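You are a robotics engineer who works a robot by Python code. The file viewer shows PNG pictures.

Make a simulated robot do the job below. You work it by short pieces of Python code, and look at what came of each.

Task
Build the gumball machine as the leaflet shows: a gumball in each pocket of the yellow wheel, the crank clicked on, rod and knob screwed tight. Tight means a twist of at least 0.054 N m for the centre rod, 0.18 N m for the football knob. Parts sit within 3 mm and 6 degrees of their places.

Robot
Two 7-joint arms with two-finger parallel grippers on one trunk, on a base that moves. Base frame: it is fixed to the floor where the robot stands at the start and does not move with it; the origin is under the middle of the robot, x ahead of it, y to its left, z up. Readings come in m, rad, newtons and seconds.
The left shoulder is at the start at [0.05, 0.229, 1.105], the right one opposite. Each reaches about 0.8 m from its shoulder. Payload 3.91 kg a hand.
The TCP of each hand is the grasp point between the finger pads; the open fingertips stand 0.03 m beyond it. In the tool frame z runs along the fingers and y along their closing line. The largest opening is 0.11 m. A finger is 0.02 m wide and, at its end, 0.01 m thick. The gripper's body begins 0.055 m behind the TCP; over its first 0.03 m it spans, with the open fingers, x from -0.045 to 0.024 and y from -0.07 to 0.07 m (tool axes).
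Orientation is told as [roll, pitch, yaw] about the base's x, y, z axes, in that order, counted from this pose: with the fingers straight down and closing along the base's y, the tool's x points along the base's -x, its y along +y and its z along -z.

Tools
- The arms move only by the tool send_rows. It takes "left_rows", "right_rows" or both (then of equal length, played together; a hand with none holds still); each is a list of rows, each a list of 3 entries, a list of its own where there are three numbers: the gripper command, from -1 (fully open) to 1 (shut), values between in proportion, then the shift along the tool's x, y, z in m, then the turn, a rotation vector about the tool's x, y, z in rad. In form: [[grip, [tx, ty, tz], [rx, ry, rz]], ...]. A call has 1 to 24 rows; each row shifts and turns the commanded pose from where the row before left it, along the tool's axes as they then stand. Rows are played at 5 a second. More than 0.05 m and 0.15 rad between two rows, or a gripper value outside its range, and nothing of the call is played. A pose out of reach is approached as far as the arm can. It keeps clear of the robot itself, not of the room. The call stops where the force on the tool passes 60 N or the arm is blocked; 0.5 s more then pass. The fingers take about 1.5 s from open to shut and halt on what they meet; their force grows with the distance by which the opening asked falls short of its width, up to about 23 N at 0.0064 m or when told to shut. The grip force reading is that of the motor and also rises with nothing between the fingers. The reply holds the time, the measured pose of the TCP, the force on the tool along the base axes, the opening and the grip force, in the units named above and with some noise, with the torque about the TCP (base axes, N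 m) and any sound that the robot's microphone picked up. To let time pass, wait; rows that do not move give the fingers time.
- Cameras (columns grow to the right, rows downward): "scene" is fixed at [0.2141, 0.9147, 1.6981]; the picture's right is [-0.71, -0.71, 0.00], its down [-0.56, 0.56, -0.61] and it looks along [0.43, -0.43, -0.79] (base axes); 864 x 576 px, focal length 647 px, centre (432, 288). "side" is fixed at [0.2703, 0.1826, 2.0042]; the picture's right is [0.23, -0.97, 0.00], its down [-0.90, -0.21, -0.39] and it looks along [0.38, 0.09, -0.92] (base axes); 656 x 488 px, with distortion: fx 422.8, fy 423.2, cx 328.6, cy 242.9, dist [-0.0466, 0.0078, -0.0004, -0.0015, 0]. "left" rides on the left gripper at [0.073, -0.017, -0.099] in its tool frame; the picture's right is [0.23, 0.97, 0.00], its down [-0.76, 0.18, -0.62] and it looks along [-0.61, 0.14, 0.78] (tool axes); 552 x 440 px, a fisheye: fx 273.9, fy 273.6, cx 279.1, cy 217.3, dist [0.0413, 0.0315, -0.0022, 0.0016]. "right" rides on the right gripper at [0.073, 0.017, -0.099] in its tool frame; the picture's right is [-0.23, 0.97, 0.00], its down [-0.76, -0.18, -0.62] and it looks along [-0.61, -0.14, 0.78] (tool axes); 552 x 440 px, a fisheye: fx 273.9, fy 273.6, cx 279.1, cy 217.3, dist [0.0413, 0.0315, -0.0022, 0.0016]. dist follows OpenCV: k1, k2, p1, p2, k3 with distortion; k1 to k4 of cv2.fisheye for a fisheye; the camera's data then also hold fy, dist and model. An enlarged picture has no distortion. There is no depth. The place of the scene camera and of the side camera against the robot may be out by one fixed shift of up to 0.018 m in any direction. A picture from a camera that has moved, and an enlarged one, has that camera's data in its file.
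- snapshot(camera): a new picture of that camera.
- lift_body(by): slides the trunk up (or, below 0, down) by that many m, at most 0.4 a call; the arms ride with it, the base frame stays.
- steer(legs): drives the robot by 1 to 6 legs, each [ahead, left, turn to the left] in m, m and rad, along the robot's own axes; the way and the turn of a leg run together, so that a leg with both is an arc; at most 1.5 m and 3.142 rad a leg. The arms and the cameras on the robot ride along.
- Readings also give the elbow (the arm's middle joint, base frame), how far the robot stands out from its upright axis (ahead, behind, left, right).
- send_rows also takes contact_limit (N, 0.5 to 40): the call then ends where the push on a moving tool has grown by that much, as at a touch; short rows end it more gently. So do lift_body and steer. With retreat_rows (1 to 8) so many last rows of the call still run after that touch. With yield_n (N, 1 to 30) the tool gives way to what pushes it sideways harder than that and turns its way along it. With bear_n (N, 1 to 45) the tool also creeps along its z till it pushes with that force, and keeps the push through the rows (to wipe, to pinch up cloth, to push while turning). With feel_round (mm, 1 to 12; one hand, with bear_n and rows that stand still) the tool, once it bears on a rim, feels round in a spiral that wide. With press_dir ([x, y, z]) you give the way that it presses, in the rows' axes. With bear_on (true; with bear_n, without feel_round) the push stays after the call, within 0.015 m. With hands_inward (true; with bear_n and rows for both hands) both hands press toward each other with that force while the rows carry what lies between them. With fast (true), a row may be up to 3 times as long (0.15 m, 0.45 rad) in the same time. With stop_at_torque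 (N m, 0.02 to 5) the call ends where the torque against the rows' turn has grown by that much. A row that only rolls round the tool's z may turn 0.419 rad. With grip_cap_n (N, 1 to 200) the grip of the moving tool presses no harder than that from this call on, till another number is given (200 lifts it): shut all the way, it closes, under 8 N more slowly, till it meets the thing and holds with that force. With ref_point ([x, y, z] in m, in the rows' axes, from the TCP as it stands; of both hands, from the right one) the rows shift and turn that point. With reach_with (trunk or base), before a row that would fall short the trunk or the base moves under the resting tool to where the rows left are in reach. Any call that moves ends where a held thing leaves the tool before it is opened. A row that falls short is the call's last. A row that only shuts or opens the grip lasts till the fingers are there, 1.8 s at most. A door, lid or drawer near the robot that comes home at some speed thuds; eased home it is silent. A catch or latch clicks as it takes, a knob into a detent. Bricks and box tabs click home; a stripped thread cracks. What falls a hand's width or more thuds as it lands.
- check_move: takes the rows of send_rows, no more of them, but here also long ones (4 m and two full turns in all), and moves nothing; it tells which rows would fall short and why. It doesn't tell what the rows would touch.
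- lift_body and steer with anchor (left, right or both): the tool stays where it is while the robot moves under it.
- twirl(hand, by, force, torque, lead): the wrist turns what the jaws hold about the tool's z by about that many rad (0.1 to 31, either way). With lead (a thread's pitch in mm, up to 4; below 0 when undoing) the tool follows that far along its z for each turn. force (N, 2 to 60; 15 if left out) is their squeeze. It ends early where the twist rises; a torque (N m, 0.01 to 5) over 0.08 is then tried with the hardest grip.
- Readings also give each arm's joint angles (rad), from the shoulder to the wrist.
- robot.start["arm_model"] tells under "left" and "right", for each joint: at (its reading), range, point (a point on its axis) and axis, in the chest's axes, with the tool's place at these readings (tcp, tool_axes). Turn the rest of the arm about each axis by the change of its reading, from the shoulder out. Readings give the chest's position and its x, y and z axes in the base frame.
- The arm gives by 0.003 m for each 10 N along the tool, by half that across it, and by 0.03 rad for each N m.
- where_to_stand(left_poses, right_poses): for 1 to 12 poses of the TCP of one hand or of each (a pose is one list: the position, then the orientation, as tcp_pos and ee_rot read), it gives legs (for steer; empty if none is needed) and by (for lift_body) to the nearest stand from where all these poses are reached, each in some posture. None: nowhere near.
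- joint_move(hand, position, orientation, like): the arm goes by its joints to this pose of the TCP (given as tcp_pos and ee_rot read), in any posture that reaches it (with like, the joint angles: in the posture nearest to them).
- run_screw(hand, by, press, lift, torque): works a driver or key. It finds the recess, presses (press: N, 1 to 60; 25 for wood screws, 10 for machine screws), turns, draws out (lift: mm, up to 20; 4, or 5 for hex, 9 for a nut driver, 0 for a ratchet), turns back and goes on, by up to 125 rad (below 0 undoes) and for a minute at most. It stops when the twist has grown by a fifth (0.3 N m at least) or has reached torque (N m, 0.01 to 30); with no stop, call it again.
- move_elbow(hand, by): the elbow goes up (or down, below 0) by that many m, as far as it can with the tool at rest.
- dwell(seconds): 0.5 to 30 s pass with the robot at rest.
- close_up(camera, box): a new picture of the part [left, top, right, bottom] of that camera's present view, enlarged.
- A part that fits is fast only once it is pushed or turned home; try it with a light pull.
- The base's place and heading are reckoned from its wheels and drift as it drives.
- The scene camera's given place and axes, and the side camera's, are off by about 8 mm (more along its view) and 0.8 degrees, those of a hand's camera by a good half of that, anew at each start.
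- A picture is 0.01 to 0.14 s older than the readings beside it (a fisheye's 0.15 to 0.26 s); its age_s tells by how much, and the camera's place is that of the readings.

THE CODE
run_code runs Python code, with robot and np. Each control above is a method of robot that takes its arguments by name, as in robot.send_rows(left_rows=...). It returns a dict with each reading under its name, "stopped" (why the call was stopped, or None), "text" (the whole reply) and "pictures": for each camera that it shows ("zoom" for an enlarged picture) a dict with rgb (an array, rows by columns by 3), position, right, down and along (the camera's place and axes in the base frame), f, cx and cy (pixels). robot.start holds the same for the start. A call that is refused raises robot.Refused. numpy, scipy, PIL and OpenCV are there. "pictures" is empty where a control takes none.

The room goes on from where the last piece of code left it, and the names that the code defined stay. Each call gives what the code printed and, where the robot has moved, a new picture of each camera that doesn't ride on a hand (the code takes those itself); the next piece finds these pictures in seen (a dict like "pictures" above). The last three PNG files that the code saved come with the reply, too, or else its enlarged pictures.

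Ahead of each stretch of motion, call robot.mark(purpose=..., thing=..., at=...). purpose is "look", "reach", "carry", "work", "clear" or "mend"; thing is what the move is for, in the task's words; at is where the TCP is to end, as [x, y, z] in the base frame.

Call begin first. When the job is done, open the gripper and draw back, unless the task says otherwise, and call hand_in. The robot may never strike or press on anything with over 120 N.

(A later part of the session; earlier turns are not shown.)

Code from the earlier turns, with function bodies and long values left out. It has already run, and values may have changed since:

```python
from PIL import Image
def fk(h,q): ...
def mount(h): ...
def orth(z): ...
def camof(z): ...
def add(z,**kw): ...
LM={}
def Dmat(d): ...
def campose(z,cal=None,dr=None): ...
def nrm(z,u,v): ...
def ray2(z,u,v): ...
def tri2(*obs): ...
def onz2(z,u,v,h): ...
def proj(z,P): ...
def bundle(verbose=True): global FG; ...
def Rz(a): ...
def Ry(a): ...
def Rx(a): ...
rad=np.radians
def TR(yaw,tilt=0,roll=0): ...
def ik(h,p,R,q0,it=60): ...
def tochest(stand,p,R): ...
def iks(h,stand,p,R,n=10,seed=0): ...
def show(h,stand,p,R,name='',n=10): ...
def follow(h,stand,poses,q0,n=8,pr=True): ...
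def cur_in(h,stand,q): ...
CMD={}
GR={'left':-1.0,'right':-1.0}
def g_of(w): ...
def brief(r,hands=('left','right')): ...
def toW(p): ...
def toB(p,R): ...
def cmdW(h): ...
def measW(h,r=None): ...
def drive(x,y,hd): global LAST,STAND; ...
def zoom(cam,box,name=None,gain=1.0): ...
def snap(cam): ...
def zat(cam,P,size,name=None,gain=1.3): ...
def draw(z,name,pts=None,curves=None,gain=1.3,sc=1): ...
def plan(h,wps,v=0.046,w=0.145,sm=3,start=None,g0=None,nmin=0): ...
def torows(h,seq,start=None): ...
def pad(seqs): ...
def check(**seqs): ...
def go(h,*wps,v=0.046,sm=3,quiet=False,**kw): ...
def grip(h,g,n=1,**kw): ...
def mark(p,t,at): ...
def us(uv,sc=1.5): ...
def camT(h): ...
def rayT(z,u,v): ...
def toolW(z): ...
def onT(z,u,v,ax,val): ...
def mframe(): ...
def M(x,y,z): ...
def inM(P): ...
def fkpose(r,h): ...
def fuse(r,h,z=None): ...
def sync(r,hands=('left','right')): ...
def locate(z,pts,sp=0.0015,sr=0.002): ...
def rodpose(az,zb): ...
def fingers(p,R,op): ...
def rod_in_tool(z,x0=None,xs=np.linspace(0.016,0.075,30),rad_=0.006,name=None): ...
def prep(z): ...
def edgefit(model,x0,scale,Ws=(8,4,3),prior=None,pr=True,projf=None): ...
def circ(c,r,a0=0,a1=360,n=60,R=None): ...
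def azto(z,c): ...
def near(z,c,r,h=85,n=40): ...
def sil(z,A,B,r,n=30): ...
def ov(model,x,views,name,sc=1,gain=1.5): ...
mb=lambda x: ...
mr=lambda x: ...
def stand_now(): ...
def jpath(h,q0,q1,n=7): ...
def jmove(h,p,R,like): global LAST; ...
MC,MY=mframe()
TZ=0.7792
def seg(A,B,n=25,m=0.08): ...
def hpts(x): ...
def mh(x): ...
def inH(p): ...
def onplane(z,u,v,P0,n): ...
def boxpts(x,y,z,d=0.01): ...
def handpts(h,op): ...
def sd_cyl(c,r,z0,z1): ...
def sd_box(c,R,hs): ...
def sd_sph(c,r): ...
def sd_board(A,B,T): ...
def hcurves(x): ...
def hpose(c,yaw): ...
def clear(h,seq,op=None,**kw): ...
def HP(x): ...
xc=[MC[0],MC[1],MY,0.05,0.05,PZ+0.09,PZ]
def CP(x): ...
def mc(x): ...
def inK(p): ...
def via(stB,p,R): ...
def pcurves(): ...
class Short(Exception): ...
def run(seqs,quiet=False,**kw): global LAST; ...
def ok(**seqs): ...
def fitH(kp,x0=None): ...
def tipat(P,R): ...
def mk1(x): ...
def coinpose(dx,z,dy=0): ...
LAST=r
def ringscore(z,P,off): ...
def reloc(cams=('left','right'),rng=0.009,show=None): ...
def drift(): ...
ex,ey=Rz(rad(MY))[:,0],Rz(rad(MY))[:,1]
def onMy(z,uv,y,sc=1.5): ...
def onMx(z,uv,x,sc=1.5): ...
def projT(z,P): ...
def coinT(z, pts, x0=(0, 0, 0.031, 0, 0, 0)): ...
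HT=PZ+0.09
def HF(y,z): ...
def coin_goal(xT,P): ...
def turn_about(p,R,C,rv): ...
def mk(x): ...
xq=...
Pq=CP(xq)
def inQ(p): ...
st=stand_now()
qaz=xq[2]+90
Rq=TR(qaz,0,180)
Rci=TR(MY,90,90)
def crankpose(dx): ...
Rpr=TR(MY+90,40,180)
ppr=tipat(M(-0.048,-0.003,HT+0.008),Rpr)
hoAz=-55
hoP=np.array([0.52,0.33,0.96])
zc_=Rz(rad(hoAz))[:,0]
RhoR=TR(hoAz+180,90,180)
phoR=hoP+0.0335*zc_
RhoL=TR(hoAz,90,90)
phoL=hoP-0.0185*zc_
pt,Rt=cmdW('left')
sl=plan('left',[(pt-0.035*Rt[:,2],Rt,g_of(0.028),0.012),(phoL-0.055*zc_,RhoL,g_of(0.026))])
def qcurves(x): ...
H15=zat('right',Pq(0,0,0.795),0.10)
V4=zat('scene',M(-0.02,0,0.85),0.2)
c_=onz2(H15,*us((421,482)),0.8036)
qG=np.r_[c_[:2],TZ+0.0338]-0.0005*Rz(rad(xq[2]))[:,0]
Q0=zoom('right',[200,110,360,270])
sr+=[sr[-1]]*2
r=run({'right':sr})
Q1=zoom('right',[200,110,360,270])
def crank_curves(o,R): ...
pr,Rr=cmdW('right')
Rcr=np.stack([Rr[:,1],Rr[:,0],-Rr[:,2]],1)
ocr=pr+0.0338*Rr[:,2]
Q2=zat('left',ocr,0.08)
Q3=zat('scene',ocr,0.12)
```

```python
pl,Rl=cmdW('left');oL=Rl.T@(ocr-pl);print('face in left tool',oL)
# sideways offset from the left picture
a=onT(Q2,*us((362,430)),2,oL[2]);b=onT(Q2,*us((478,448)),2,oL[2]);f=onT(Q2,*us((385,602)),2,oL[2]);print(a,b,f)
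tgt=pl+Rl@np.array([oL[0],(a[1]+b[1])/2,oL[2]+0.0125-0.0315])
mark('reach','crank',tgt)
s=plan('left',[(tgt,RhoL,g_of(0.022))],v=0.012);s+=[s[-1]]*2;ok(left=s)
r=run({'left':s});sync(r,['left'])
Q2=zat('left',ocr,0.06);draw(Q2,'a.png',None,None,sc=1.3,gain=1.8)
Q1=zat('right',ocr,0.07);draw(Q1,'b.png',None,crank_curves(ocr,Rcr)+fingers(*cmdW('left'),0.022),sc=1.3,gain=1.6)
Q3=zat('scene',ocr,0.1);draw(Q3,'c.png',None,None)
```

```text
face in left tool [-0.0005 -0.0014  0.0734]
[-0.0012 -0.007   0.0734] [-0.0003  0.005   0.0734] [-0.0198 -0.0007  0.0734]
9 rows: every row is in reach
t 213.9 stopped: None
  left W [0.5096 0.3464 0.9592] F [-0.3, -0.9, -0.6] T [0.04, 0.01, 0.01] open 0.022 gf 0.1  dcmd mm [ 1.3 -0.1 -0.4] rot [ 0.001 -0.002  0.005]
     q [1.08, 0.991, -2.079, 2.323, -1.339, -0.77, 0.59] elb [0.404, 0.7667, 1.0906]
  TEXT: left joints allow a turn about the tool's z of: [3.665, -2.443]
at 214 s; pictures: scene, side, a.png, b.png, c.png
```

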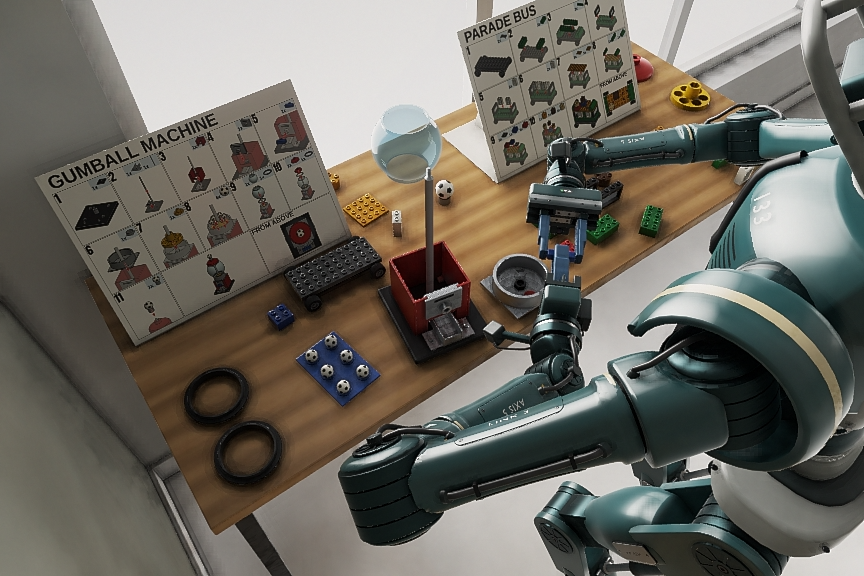

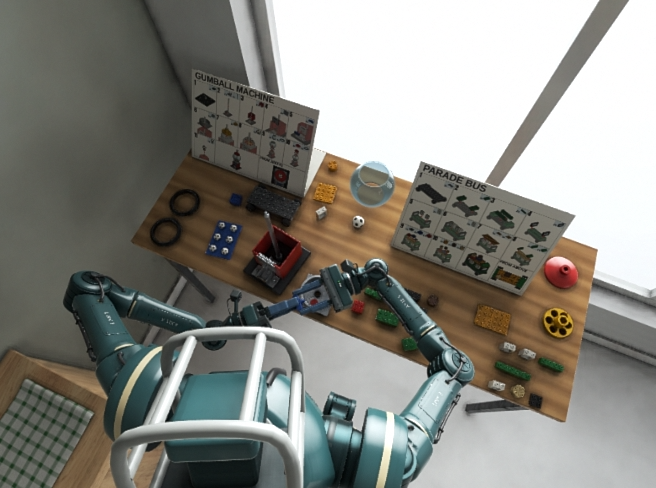

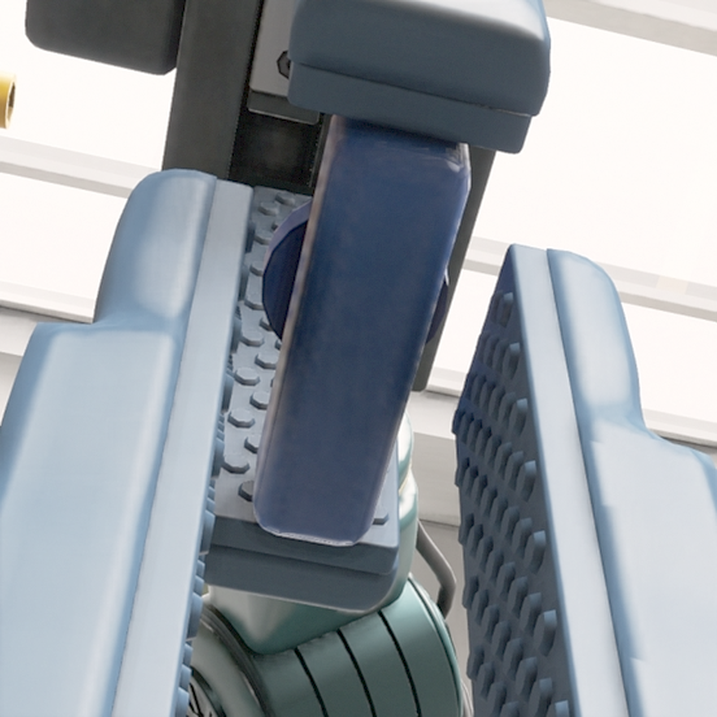

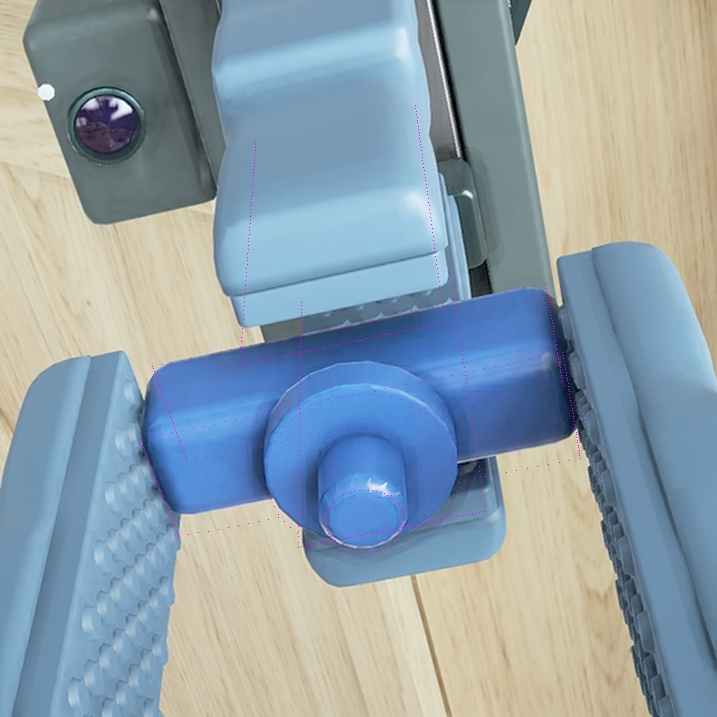

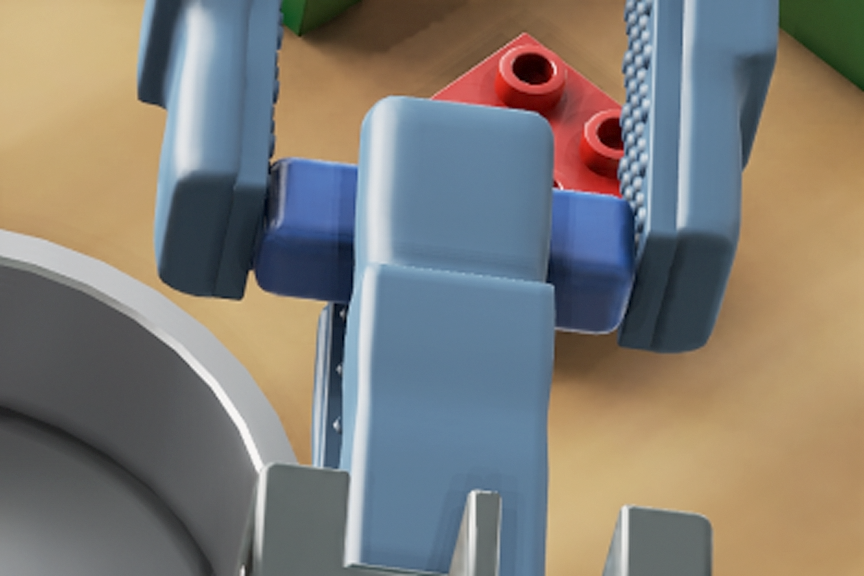

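```python
a=onT(Q2,*us((279,380),1.3),2,0.0195);b=onT(Q2,*us((411,400),1.3),2,0.0195);print(a,b)
pl,Rl=cmdW('left');p1=pl+Rl@np.array([0,(a[1]+b[1])/2,0.0])
r=run({'left':[(*toB(p1,Rl),g_of(0.021)),(*toB(p1,Rl),1.0)]})
r=grip('right',g_of(0.058));sync(r)
Q4=zoom('left',[200,110,360,270],'a.png',1.8)
pr,Rr=cmdW('right');pl,Rl=cmdW('left')
Rpr=TR(MY+90,40,180);ppr=tipat(M(-0.048,-0.002,HT+0.0085),Rpr)
sr=plan('right',[(pr-0.035*Rr[:,2],Rr,g_of(0.058),0.015),(M(-0.06,-0.14,0.965),TR(95,60,180),0.6),(ppr+[0,0,0.012],Rpr,1,0.03)]);sr+=[sr[-1]]
pci=crankpose(-0.018)[0]
sl=[(*CMD['left'],1.0)]*2+plan('left',[(pl-0.015*Rl[:,2],Rl,1,0.015),(pci-0.025*ex+[0,0,0.02],Rci,1,0.03),(pci,Rci,1,0.015)],w=0.12);sl+=[sl[-1]]*2
clear('left',sl,op=0.012);clear('right',sr);ok(left=sl,right=sr)
mark('carry','crank',crankpose(0)[0])
r=run({'left':sl,'right':sr});sync(r)
Q5=zoom('left',[200,110,360,270],'b.png',1.8)
Q6=zat('right',M(-0.06,0,0.87),0.09,'c.png',1.6)
```

```text
[-0.003  -0.0065  0.0195] [-0.0023  0.0053  0.0195]
t 214.9 stopped: None
  left W [0.5095 0.3463 0.9592] F [0.1, -0.4, -0.4] T [0.02, 0.0, -0.01] open 0.0109 gf 22.7  dcmd mm [ 0.7 -0.   0.9] rot [-0. -0. -0.]
     q [1.08, 0.991, -2.079, 2.323, -1.339, -0.77, 0.59] elb [0.404, 0.7667, 1.0906]
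  TEXT: left joints allow a turn about the tool's z of: [3.665, -2.443]
t 215.7 stopped: None
  right W [0.5392 0.303  0.9576] F [-0.4, 0.5, -0.5] T [0.02, -0.01, 0.0] open 0.058 gf 0.0  dcmd mm [ 0.5 -0.3 -1.6] rot [ 0.  0. -0.]
     q [0.866, 0.476, -1.237, 1.417, -0.578, 1.349, -1.696] elb [0.432, -0.069, 1.0063]
  TEXT: right joints allow a turn about the tool's z of: [5.411, -1.571]
left 15 rows; near: {('finger', 'chute'): (0.023, 14)} | ik err 0.0 q [ 0.4   1.02 -1.51  1.98 -1.4  -1.02  0.64]
right 15 rows; near: {('finger', 'housing'): (0.014, 13), ('cam', 'rod'): (0.007, 14)} | ik err 0.0 q [ 1.44  0.15 -1.77  1.57 -1.9   0.67  0.31]
15 rows: every row is in reach
t 219.0 stopped: None
  left W [0.5776 0.4761 0.8543] F [0.3, 0.3, 0.0] T [-0.01, 0.03, 0.0] open 0.0109 gf 23.2  dcmd mm [ 1.6 -2.3  0.3] rot [-0.001 -0.005  0.002]
     q [0.813, 0.974, -2.016, 1.97, -1.286, -1.253, 0.698] elb [0.3778, 0.762, 1.0475]
  right W [0.6327 0.4324 0.9252] F [-0.1, 0.2, 0.4] T [0.04, 0.01, 0.01] open 0.0 gf 18.4  dcmd mm [-1.7 -1.  -1.5] rot [ 0.001 -0.004 -0.003]
     q [1.511, 0.134, -1.869, 1.573, -1.881, 0.592, 0.365] elb [0.5238, 0.0295, 1.1633]
  TEXT: left joints allow a turn about the tool's z of: [3.84, -2.269] | right joints allow a turn about the tool's z of: [3.316, -4.887]
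at 219 s; pictures: scene, side, a.png, b.png, c.png
```

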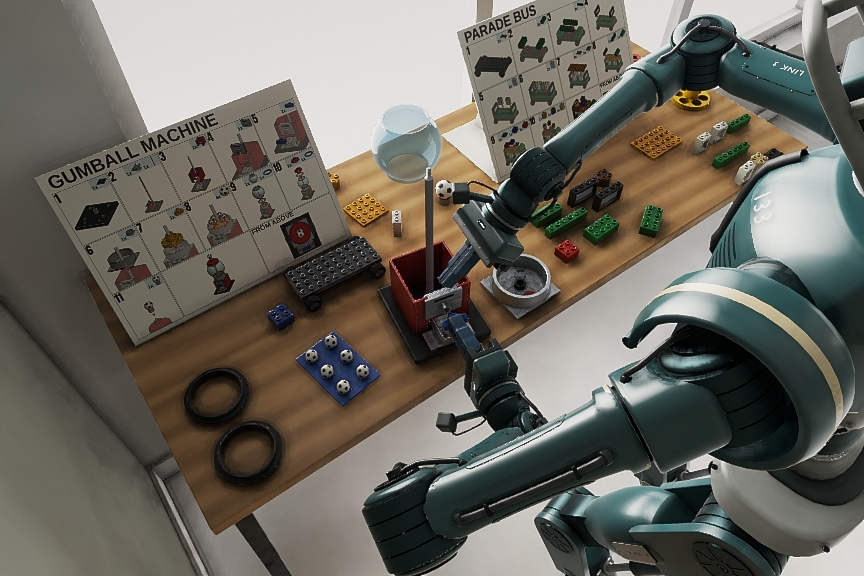

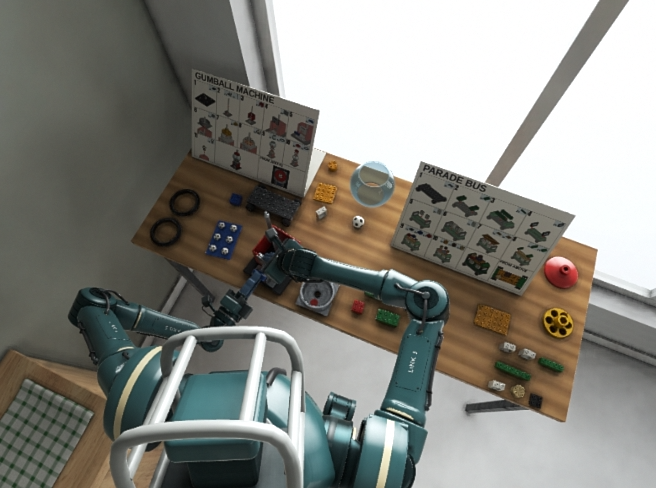

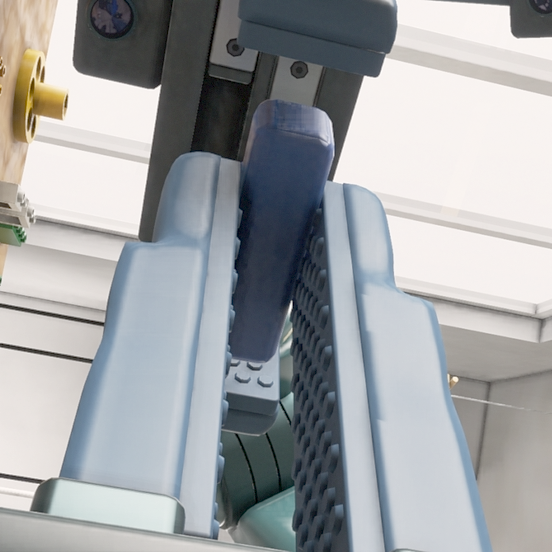

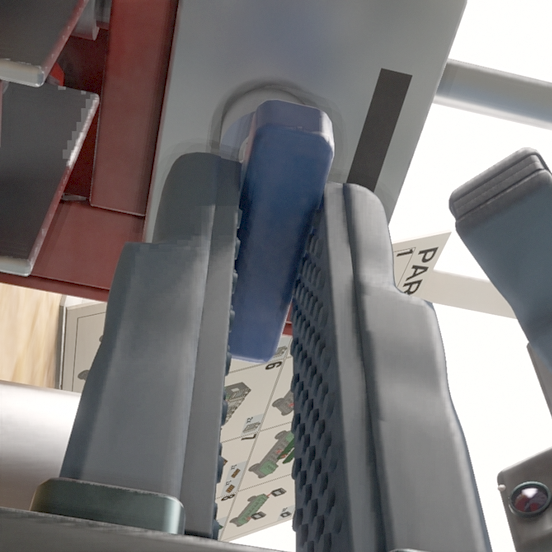

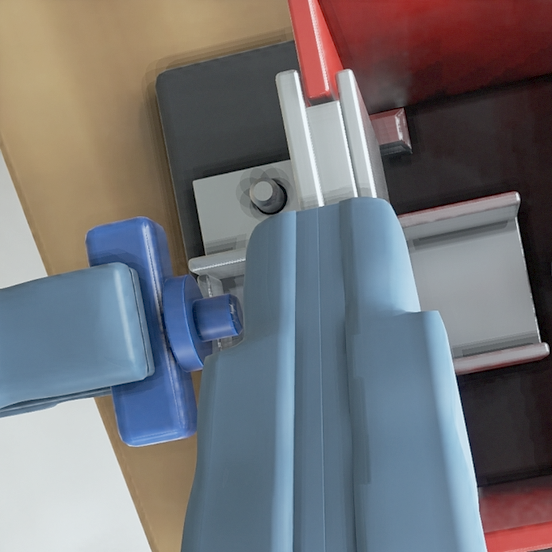

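```python
Q7=zat('scene',M(-0.07,0,0.855),0.085);draw(Q7,'a.png',None,None,gain=1.8)
Q8=zat('side',M(-0.07,0,0.855),0.085);draw(Q8,'b.png',None,None,gain=1.6)
Q9=zat('left',M(-0.062,0,0.856),0.085);
Rb=np.stack([ey,[0,0,1],ex],1)
def coin_curves(x):
    P=lambda a,b,c:M(x[0]+a,x[1]+b,x[2]+c)
    return [circ(P(-0.011,0,0),0.009,R=Rb),circ(P(-0.011,0,0),0.0052,R=Rb),circ(P(0,0,0),0.009,R=Rb),seg(P(0,.0321,-.0203),P(0,-.0321,-.0203),80,0),seg(P(0,.0321,.0288),P(0,-.0321,.0288),80,0),seg(P(0,.0321,.0288),P(0,.0321,-.0203),80,0),seg(P(0,-.0321,.0288),P(0,-.0321,-.0203),80,0)]
pl,Rl=cmdW('left');print(inM(pl+0.0195*Rl[:,2]))
draw(Q9,'c.png',None,coin_curves([-0.0535,0,0.854])+crank_curves(pl+0.0195*Rl[:,2],Rl),sc=1.5,gain=1.8)
```

```text
[-0.0969 -0.0002  0.8543]
at 219 s; pictures: a.png, b.png, c.png
```

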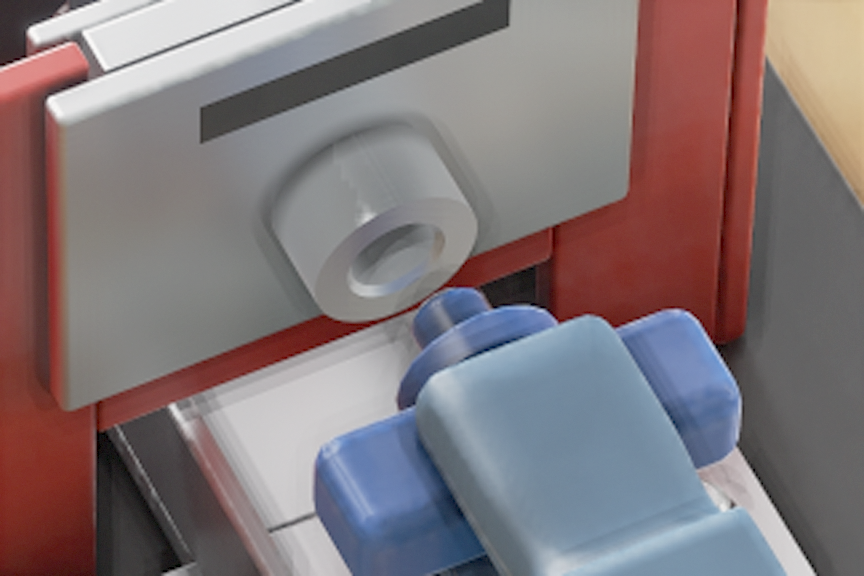

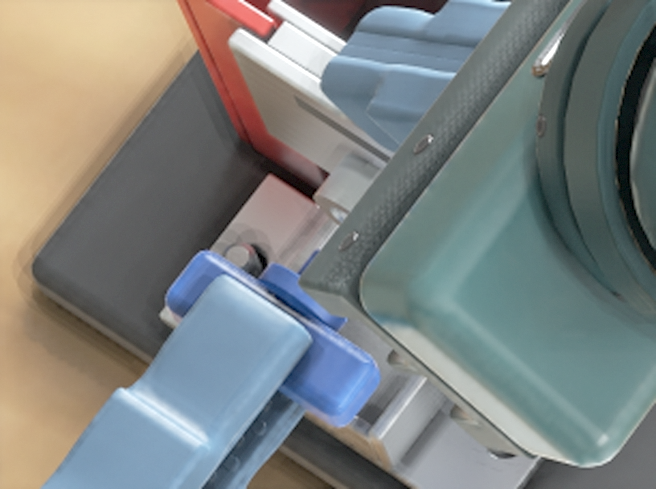

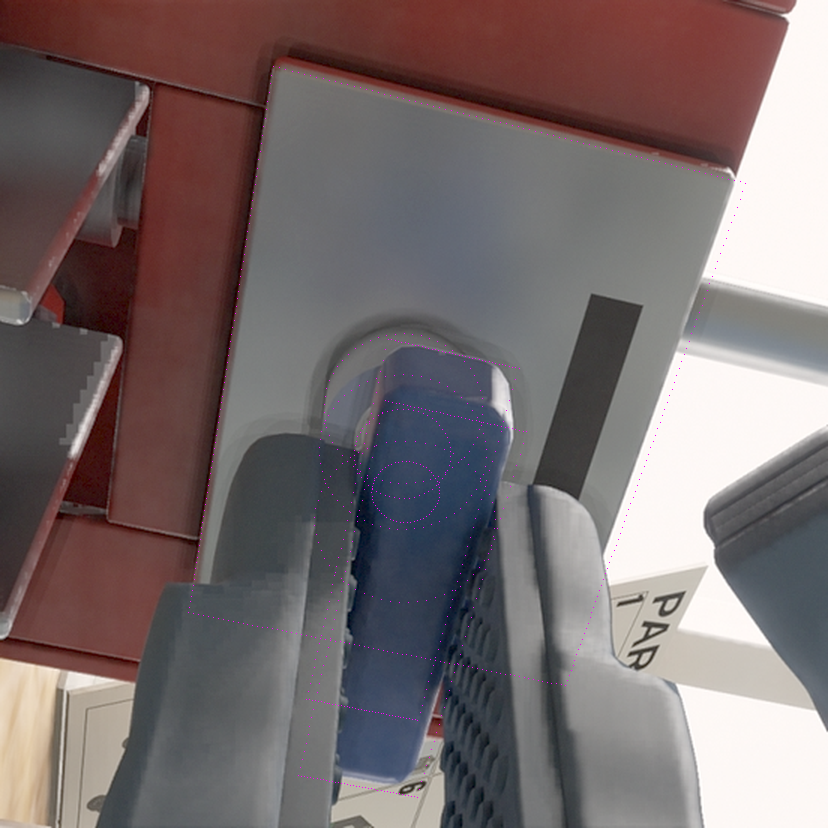

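```python
def mcoin(x):
    P=lambda a,b,c:M(x[0]+a,x[1]+b,x[2]+c)
    return [(Q7,circ(P(-0.011,0,0),0.009,R=Rb,a0=-130,a1=230)),(Q7,seg(P(0,.0318,-.0203),P(0,0.012,-.0203),20)),(Q7,seg(P(0,-.0318,-.0203),P(0,-0.012,-.0203),20)),(Q7,seg(P(0,-.032,.0),P(0,-.032,-.0203),20)),
            (Q8,seg(P(0,.0321,.0288),P(0,.0321,-.0203),20)),(Q8,seg(P(0,.0321,-.0203),P(0,0.012,-.0203),15)),(Q8,circ(P(-0.011,0,0),0.009,R=Rb,a0=-30,a1=80,n=15))]
xb_=edgefit(mcoin,[-0.0535,0,0.854],.001,Ws=(12,6,3))
def mcr(x):
    P=lambda a,b,c:M(x[0]+a,x[1]+b,x[2]+c);L=0.0208;e=0.0004
    return [(Q7,circ(P(0.0175,0,0),0.009,R=Rb,a0=35,a1=125,n=20)),(Q7,circ(P(0.0235,0,0),0.0037,R=Rb,a0=20,a1=160,n=20)),(Q7,seg(P(0.013-e,.019,.006-e),P(0.013-e,.012,.006-e),10)),(Q7,seg(P(0.013-e,-.019,.006-e),P(0.013-e,-.014,.006-e),10)),
      (Q7,seg(P(0.002,L-e,-.006+e),P(0.011,L-e,-.006+e),10)),(Q7,seg(P(0.002,-L+e,.006-e),P(0.011,-L+e,.006-e),10)),
      (Q8,seg(P(0.013-e,.019,.006-e),P(0.013-e,.011,.006-e),10)),(Q8,seg(P(0.013-e,-.019,.006-e),P(0.013-e,-.011,.006-e),10)),(Q8,seg(P(0.002,L-e,.006-e),P(0.011,L-e,.006-e),10)),(Q8,seg(P(0.002,-L+e,-.006+e),P(0.011,-L+e,-.006+e),10)),(Q8,seg(P(e,-.019,-.006+e),P(e,-.012,-.006+e),10))]
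xc_=edgefit(mcr,[-0.096,0,0.854],.001,Ws=(14,7,3))
ov(lambda x:mcoin(xb_)+mcr(xc_),0,[Q7,Q8],'a.png',gain=1.7)
print('peg tip - hole',xc_+[0.0244,0,0]-xb_+[0.011,0,0])
print('right cam: peg',inM(onz2(Q6,235,314,xc_[2])),'bar ends',inM(onz2(Q6,122,222,xc_[2]+0.005)),inM(onz2(Q6,160,443,xc_[2]-0.005)),'plate left end',inM(onz2(Q6,287,72,0.8825)),'core left end',inM(onz2(Q6,322,106,0.8825)))
print('left cam: plate bottom',onMx(Q9,(238,300),-0.0535),'top',onMx(Q9,(700,275),-0.0535))
```

```text
fit [-0.0538  0.0001  0.854 ] med 0.56 n 159
fit [-0.0965 -0.0013  0.8538] med 0.62 n 112
peg tip - hole [-0.0074 -0.0014 -0.0003]
right cam: peg [-0.0722 -0.0015  0.8538] bar ends [-0.089   0.0188  0.8588] [-0.0922 -0.0225  0.8488] plate left end [-0.0511  0.0314  0.8825] core left end [-0.0466  0.0247  0.8825]
left cam: plate bottom [-0.0535  0.0084  0.8338] top [-0.0535  0.0221  0.8815]
at 219 s; pictures: a.png
```

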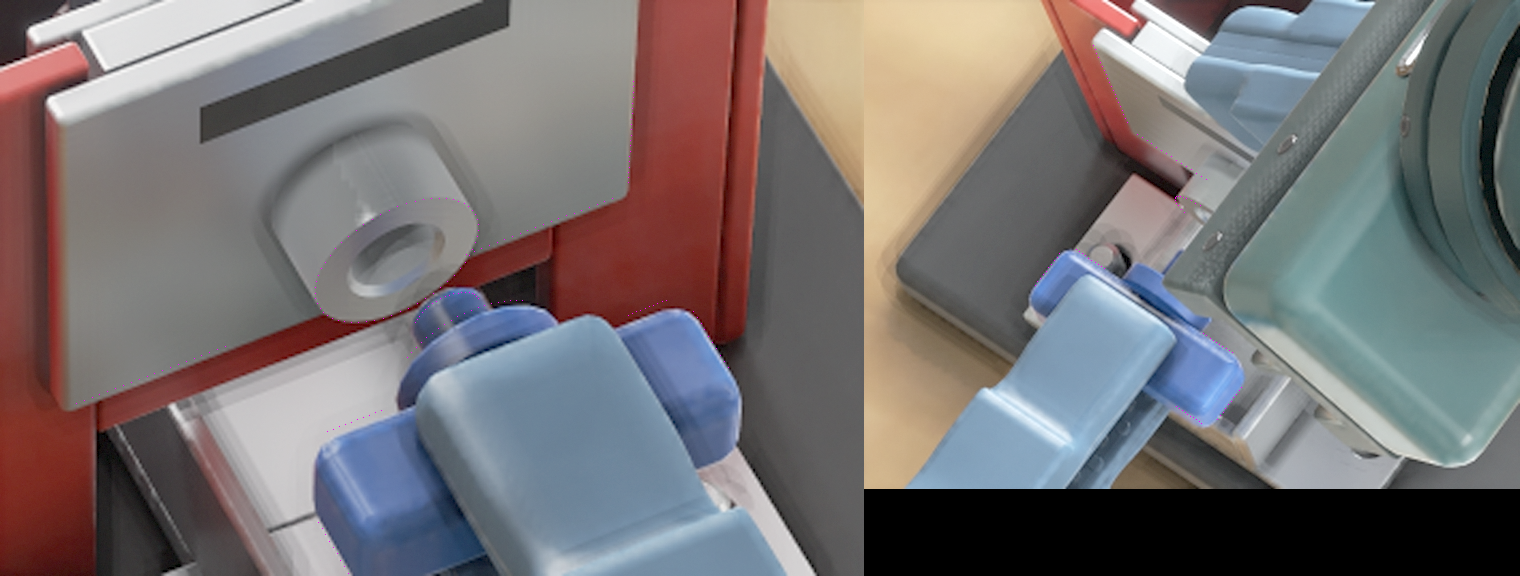

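```python
pr,Rr=cmdW('right');print(inM(pr+0.031*Rr[:,2]))
tipM=inM(pr+0.031*Rr[:,2]);pr2=pr+(-0.048-tipM[0])*ex
mark('work','coin plate',pr2-[0,0,0.012])
r=go('right',(pr2-[0,0,0.008],Rr,1,0.004),(pr2-[0,0,0.017],Rr,1,0.002),sm=1,contact_limit=5)
pr,Rr=cmdW('right');print(inM(pr+0.031*Rr[:,2]))
r=robot.send_rows(right_rows=[[1.0,[0,0,0],[0,0,0]]]*6,bear_n=18,bear_on=True,press_dir=(Rr.T@[0,0,-1.]).tolist());LAST=r;brief(r,['right']);sync(r,['right'])
pl,Rl=cmdW('left');p1=pl+0.0013*ey+0.006*ex
mark('work','crank',pl+0.0013*ey+0.0145*ex)
s=plan('left',[(p1,Rl,1)],v=0.002,sm=1);s+=[s[-1]]*2
r=run({'left':s},contact_limit=3);brief(r,['right'])
Q7=zat('scene',M(-0.07,0,0.855),0.085);draw(Q7,'a.png',None,None,gain=1.8)
Q6=zat('right',M(-0.06,0,0.87),0.09,'b.png',1.6)
```

```text
[-0.0482 -0.0029  0.902 ]
t 221.1 stopped: stopped in row 7 (right hand): the force on the tool changed by as much as was asked; the commanded pose now lies on the row's line, as far along as the tool got
  right W [0.6353 0.4327 0.9125] F [-0.4, 0.3, 1.2] T [-0.02, 0.0, -0.02] open 0.0 gf 17.9  dcmd mm [1.6 0.6 3.8] rot [-0.  0. -0.]
     q [1.482, 0.126, -1.876, 1.55, -1.901, 0.576, 0.361] elb [0.5257, 0.0299, 1.1526]
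  TEXT: right joints allow a turn about the tool's z of: [3.316, -4.887] | stopped in row 7 (right hand): the force on the tool changed by as much as was asked; the commanded pose now lies on the row's line, as far along as the tool got
[-0.0473 -0.0014  0.8886]
t 222.5 stopped: None
  right W [0.6349 0.4329 0.912 ] F [-1.3, -3.5, 16.4] T [0.12, -0.04, 0.0] open 0.0 gf 17.9  dcmd mm [ 0.  -0.4 -0.4] rot [ 0.013 -0.005  0.003]
     q [1.473, 0.129, -1.874, 1.55, -1.909, 0.565, 0.358] elb [0.5279, 0.0318, 1.1489]
  TEXT: right joints allow a turn about the tool's z of: [3.316, -4.887]
t 224.4 stopped: None
  left W [0.5841 0.4763 0.8543] F [0.1, 0.1, -0.1] T [-0.01, 0.03, -0.01] open 0.0109 gf 23.2  dcmd mm [0.5 0.2 0. ] rot [ 0.002 -0.002 -0.002]
     q [0.822, 0.967, -2.005, 1.957, -1.276, -1.237, 0.705] elb [0.3788, 0.7609, 1.0505]
  TEXT: left joints allow a turn about the tool's z of: [3.84, -2.269]
t 224.4 stopped: None
  right W [0.635  0.4331 0.912 ] F [-0.7, -2.3, 16.7] T [0.17, -0.04, 0.01] open 0.0 gf 18.1  dcmd mm [ 0.8 -0.3 -0.3] rot [-0.    -0.002 -0.002]
     q [1.473, 0.129, -1.874, 1.548, -1.909, 0.565, 0.358] elb [0.5221, 0.0297, 1.1488]
  TEXT: left joints allow a turn about the tool's z of: [3.84, -2.269]
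at 224 s; pictures: scene, side, a.png, b.png
```

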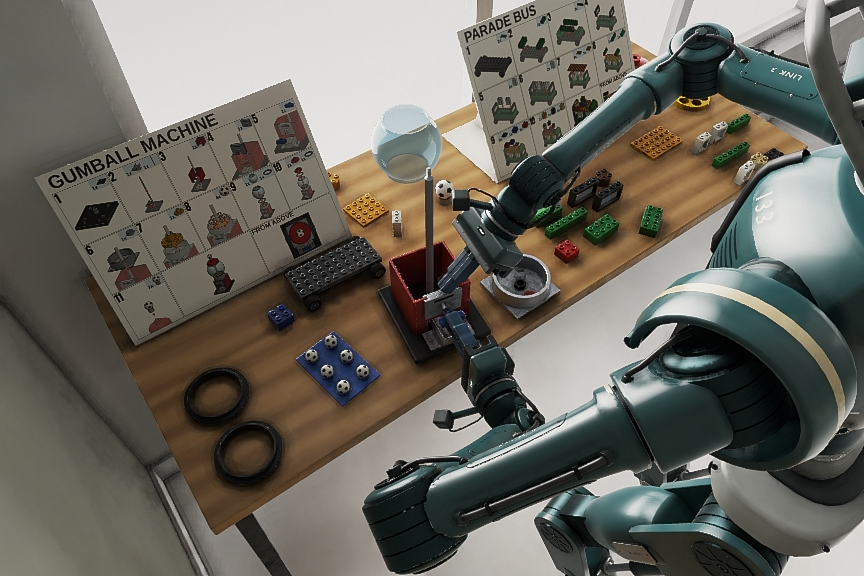

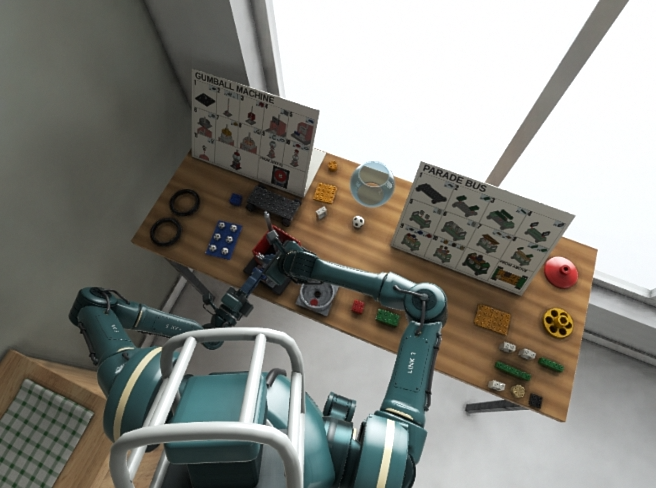

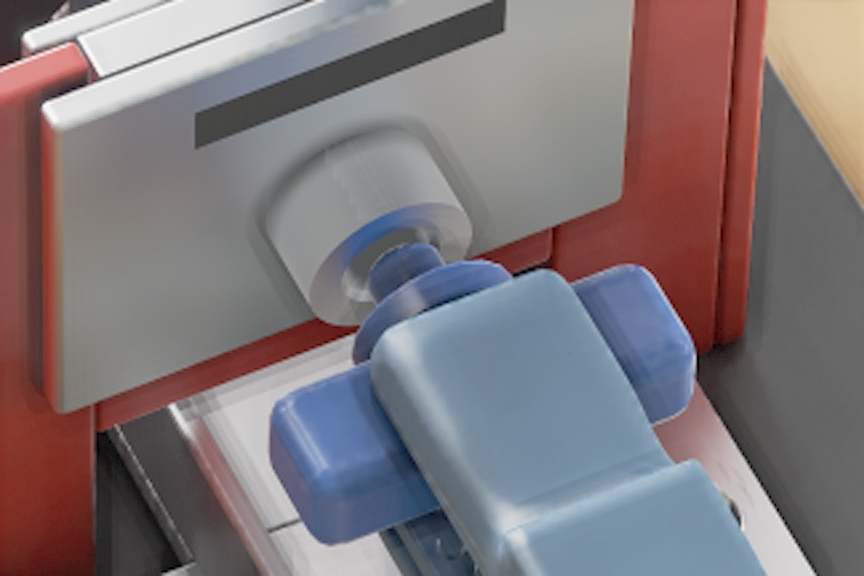

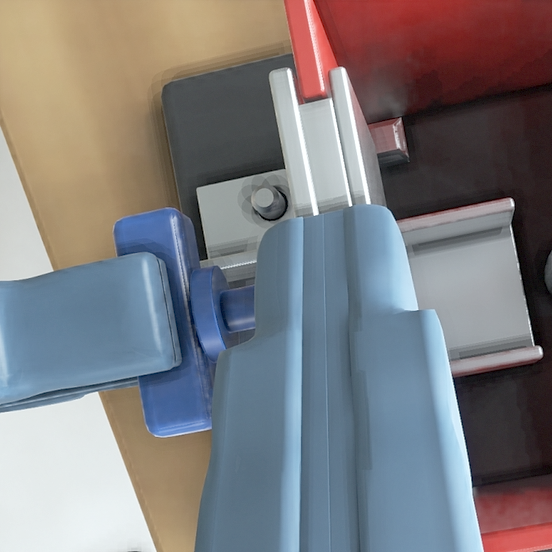

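```python
pl,Rl=cmdW('left');p0=pl.copy()
r=go('left',(pl+0.0005*ey+0.001*ex,Rl,1,0.001),(pl+0.0005*ey+0.015*ex,Rl,1,0.001),sm=1,contact_limit=16);brief(r,['right']);sync(r,['left'])
print(inM(cmdW('left')[0])-inM(p0))
Q7=zat('scene',M(-0.07,0,0.855),0.085);draw(Q7,'a.png',None,None,gain=1.8)
Q6=zat('right',M(-0.06,0,0.87),0.09,'b.png',1.6)
```

```text
t 227.9 stopped: None
  left W [0.5923 0.473  0.8544] F [-8.5, 4.7, 1.9] T [0.02, -0.03, 0.07] open 0.0109 gf 22.8  dcmd mm [-5.5  1.7  0.1] rot [ 0.    -0.001 -0.   ]
     q [0.827, 0.951, -1.991, 1.936, -1.258, -1.222, 0.707] elb [0.3804, 0.7608, 1.0511]
  TEXT: left joints allow a turn about the tool's z of: [3.84, -2.269] | heard: snap
t 227.9 stopped: None
  right W [0.6356 0.4331 0.912 ] F [1.2, -0.6, 16.8] T [0.16, -0.06, -0.02] open 0.0 gf 18.0  dcmd mm [ 1.4 -0.3 -0.3] rot [-0.001 -0.003 -0.002]
     q [1.473, 0.129, -1.874, 1.546, -1.911, 0.564, 0.356] elb [0.5221, 0.0297, 1.1488]
  TEXT: left joints allow a turn about the tool's z of: [3.84, -2.269] | heard: snap
[0.009  0.0005 0.0002]
at 228 s; pictures: scene, side, a.png, b.png
```

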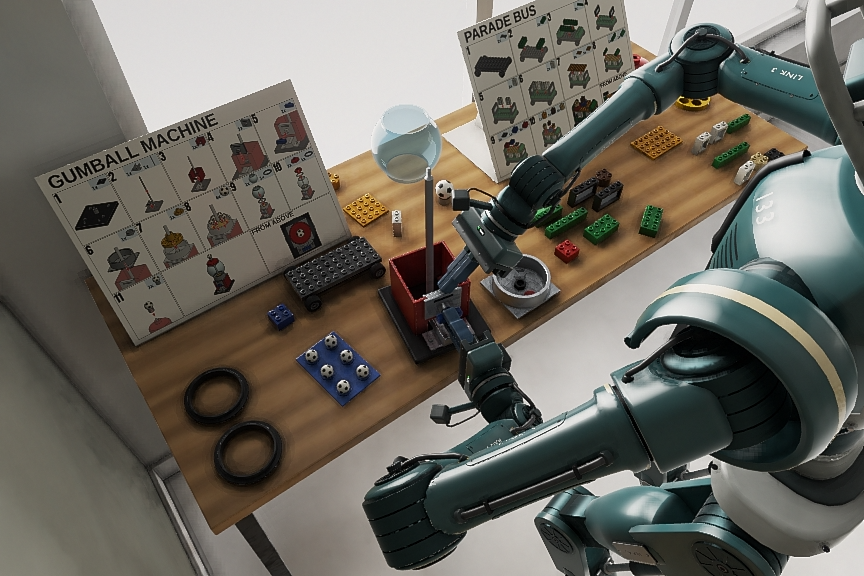

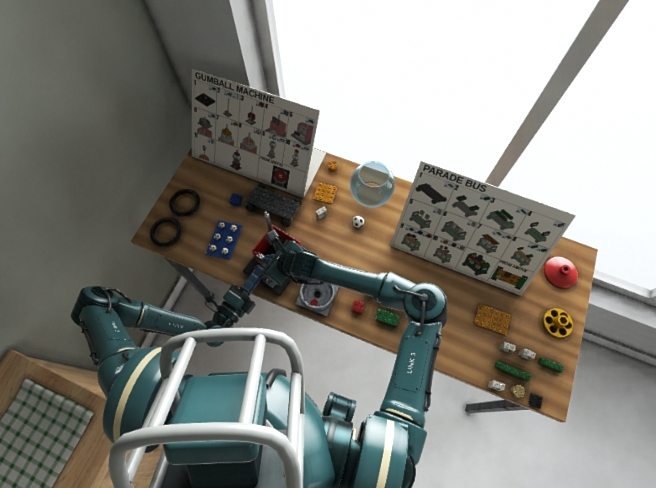

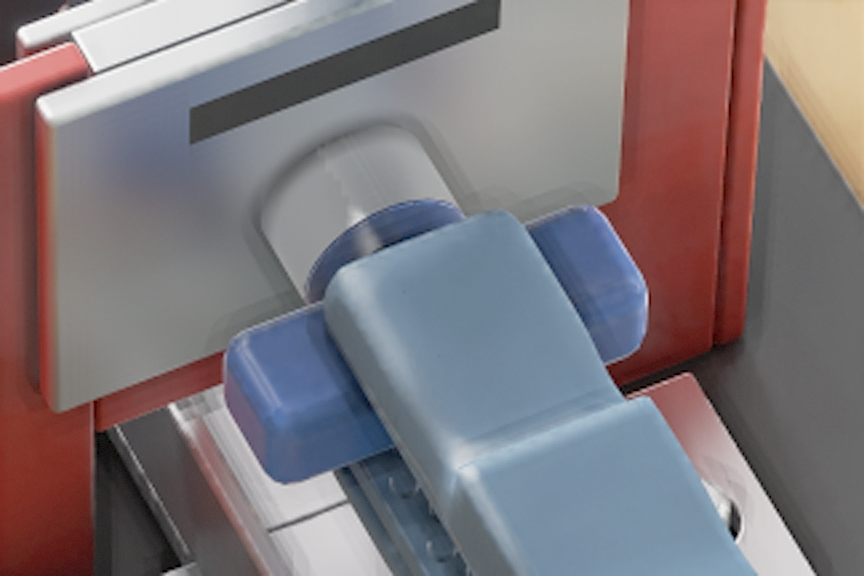

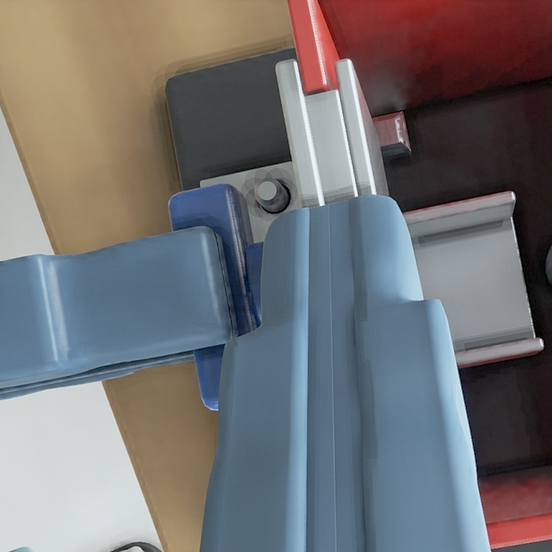

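```python
import inspect
import dis
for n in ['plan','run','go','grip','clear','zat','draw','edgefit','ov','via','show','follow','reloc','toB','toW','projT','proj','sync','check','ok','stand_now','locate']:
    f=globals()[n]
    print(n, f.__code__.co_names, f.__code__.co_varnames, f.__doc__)
zl=snap('left'); zr=snap('right')
from PIL import Image
Image.fromarray(np.hstack([zl['rgb'],zr['rgb']])).save('hands.png')
sc_=snap('scene'); Image.fromarray(sc_['rgb']).save('scene_now.png')
sd_=snap('side'); Image.fromarray(sd_['rgb']).save('side_now.png')
import os; print(os.getcwd(), sorted(os.listdir('.'))[:200])
```

```text
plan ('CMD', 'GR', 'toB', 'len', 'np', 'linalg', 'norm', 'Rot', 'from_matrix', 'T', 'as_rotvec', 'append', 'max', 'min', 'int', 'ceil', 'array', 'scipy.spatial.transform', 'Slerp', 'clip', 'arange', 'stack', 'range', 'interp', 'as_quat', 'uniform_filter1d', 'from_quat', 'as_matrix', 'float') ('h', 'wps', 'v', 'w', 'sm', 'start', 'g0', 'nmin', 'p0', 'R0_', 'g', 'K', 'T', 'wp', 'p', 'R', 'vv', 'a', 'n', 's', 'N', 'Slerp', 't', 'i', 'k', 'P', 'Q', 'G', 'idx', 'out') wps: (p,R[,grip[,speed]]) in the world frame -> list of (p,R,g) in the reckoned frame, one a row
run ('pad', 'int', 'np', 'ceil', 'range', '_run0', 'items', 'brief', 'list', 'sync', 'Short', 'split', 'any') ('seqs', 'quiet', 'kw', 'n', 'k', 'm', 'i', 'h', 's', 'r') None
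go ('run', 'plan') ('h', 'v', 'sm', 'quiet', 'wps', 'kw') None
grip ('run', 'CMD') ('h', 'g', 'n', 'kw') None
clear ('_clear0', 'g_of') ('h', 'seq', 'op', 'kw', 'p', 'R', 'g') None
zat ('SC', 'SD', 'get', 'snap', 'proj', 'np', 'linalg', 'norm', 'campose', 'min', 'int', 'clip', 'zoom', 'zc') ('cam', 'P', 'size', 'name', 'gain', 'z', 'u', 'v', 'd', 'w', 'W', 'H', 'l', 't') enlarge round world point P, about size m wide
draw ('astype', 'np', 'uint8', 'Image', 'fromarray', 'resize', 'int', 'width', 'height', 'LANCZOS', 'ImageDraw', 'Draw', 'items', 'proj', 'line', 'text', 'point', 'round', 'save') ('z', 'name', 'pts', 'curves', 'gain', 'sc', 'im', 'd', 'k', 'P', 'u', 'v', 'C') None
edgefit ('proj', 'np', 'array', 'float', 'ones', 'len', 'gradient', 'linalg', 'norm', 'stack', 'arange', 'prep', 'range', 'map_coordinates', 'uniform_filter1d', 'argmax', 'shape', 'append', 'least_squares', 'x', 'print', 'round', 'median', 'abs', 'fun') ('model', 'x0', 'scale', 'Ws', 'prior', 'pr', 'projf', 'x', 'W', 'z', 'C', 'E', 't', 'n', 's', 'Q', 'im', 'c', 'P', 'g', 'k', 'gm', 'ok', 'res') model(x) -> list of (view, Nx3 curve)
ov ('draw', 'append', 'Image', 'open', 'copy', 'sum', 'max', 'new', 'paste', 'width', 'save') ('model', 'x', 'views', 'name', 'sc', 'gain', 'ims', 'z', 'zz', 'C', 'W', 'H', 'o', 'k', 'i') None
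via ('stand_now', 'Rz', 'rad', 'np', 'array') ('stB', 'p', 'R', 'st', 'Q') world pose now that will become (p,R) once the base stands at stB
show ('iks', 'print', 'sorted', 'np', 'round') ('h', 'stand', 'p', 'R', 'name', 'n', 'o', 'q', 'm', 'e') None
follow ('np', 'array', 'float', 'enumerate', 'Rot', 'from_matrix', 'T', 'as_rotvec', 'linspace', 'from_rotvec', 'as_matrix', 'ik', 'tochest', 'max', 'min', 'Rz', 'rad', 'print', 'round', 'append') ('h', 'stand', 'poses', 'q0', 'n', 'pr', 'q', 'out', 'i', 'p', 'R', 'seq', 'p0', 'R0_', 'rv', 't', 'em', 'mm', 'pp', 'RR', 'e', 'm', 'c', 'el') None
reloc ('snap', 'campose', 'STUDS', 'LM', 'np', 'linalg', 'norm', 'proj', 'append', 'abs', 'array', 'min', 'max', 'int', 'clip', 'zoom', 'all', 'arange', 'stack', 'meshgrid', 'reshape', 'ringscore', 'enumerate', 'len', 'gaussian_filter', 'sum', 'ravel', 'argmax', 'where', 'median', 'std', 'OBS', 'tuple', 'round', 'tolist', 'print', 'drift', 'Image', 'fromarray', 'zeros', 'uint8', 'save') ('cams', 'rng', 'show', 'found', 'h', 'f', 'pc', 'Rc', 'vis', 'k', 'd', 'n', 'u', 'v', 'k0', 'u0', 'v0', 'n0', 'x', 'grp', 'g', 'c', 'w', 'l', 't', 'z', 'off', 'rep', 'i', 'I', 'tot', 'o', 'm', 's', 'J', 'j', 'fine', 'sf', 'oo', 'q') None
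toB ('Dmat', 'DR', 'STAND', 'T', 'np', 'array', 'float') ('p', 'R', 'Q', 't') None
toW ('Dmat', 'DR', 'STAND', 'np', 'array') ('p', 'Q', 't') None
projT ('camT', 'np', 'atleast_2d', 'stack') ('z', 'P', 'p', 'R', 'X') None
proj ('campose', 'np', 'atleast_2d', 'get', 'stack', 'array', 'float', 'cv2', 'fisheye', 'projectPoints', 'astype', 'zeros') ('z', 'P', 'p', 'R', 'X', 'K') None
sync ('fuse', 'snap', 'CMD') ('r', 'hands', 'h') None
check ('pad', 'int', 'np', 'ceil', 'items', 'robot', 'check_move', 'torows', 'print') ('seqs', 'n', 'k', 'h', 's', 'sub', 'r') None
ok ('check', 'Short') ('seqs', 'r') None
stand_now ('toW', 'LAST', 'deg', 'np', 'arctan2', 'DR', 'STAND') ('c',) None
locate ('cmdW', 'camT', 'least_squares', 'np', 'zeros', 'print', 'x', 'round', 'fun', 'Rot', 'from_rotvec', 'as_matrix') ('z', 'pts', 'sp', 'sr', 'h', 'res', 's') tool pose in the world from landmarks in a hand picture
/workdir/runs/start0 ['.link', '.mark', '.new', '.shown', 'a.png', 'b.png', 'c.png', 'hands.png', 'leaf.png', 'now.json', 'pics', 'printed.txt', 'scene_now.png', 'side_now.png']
at 228 s; pictures: hands.png, scene_now.png, side_now.png
```

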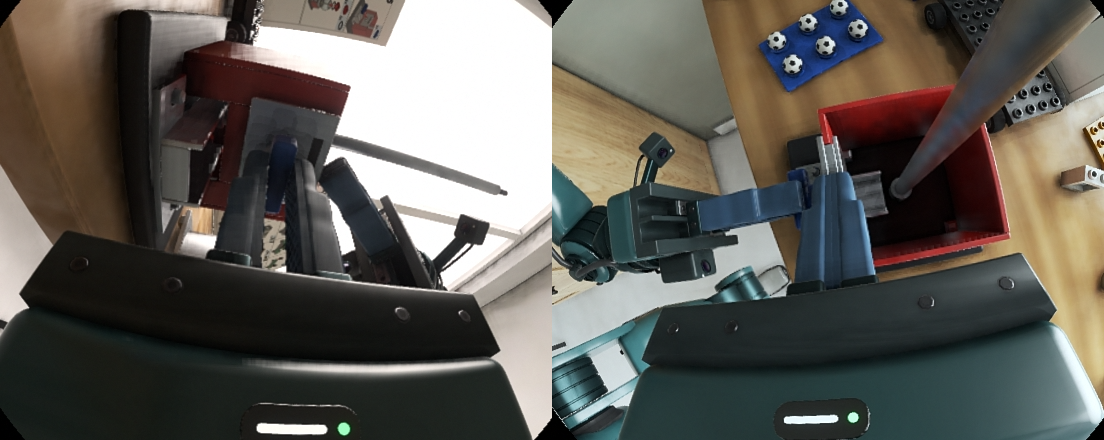

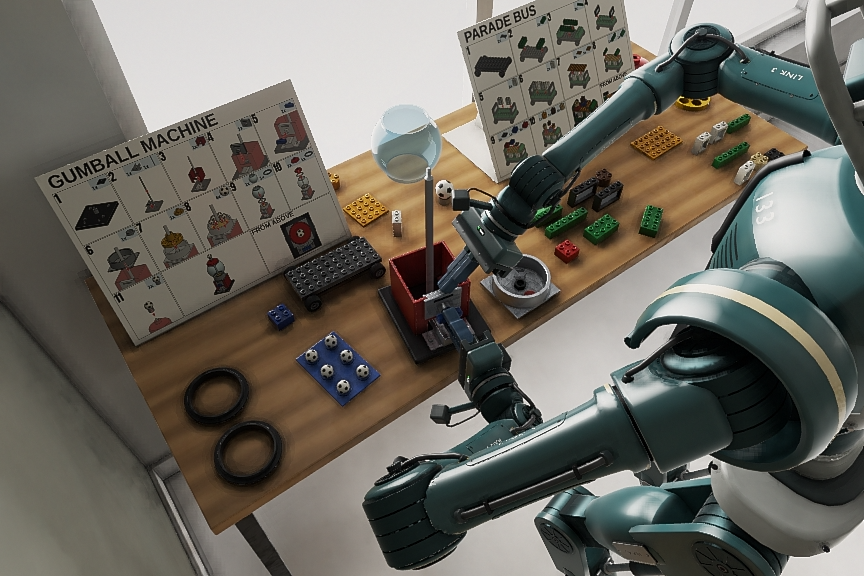

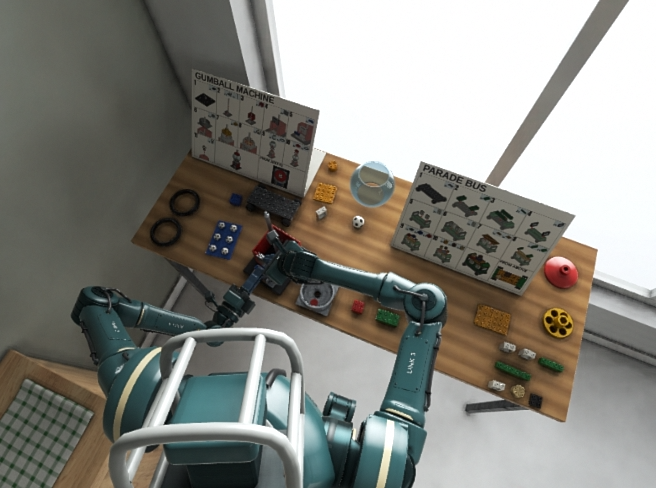

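View /workdir/runs/start0/leaf.png

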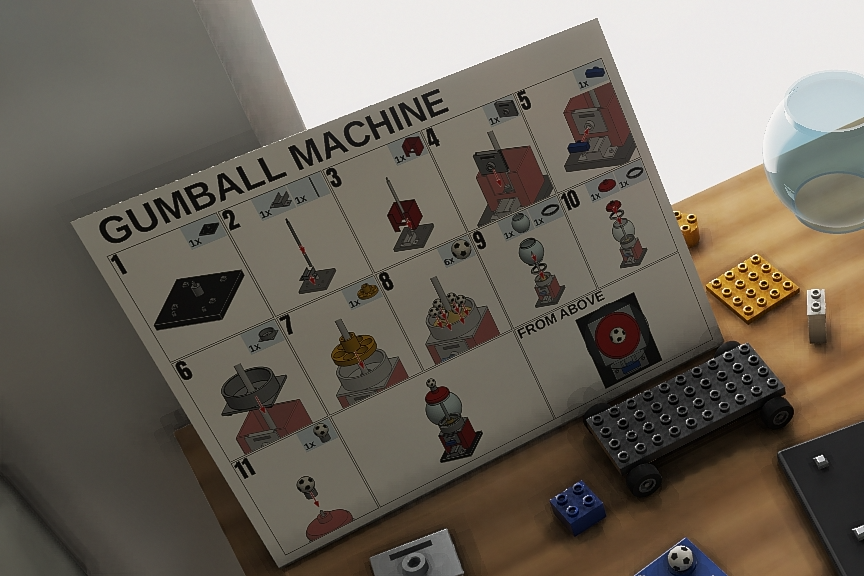

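```python
z=zoom('scene',[95,225,205,300],'a.png',gain=1.5)
z=zoom('scene',[195,140,345,260],'b.png',gain=1.5)
z=zoom('scene',[475,245,571,325],'c.png',gain=1.3)
```

```text
at 228 s; pictures: a.png, b.png, c.png
```

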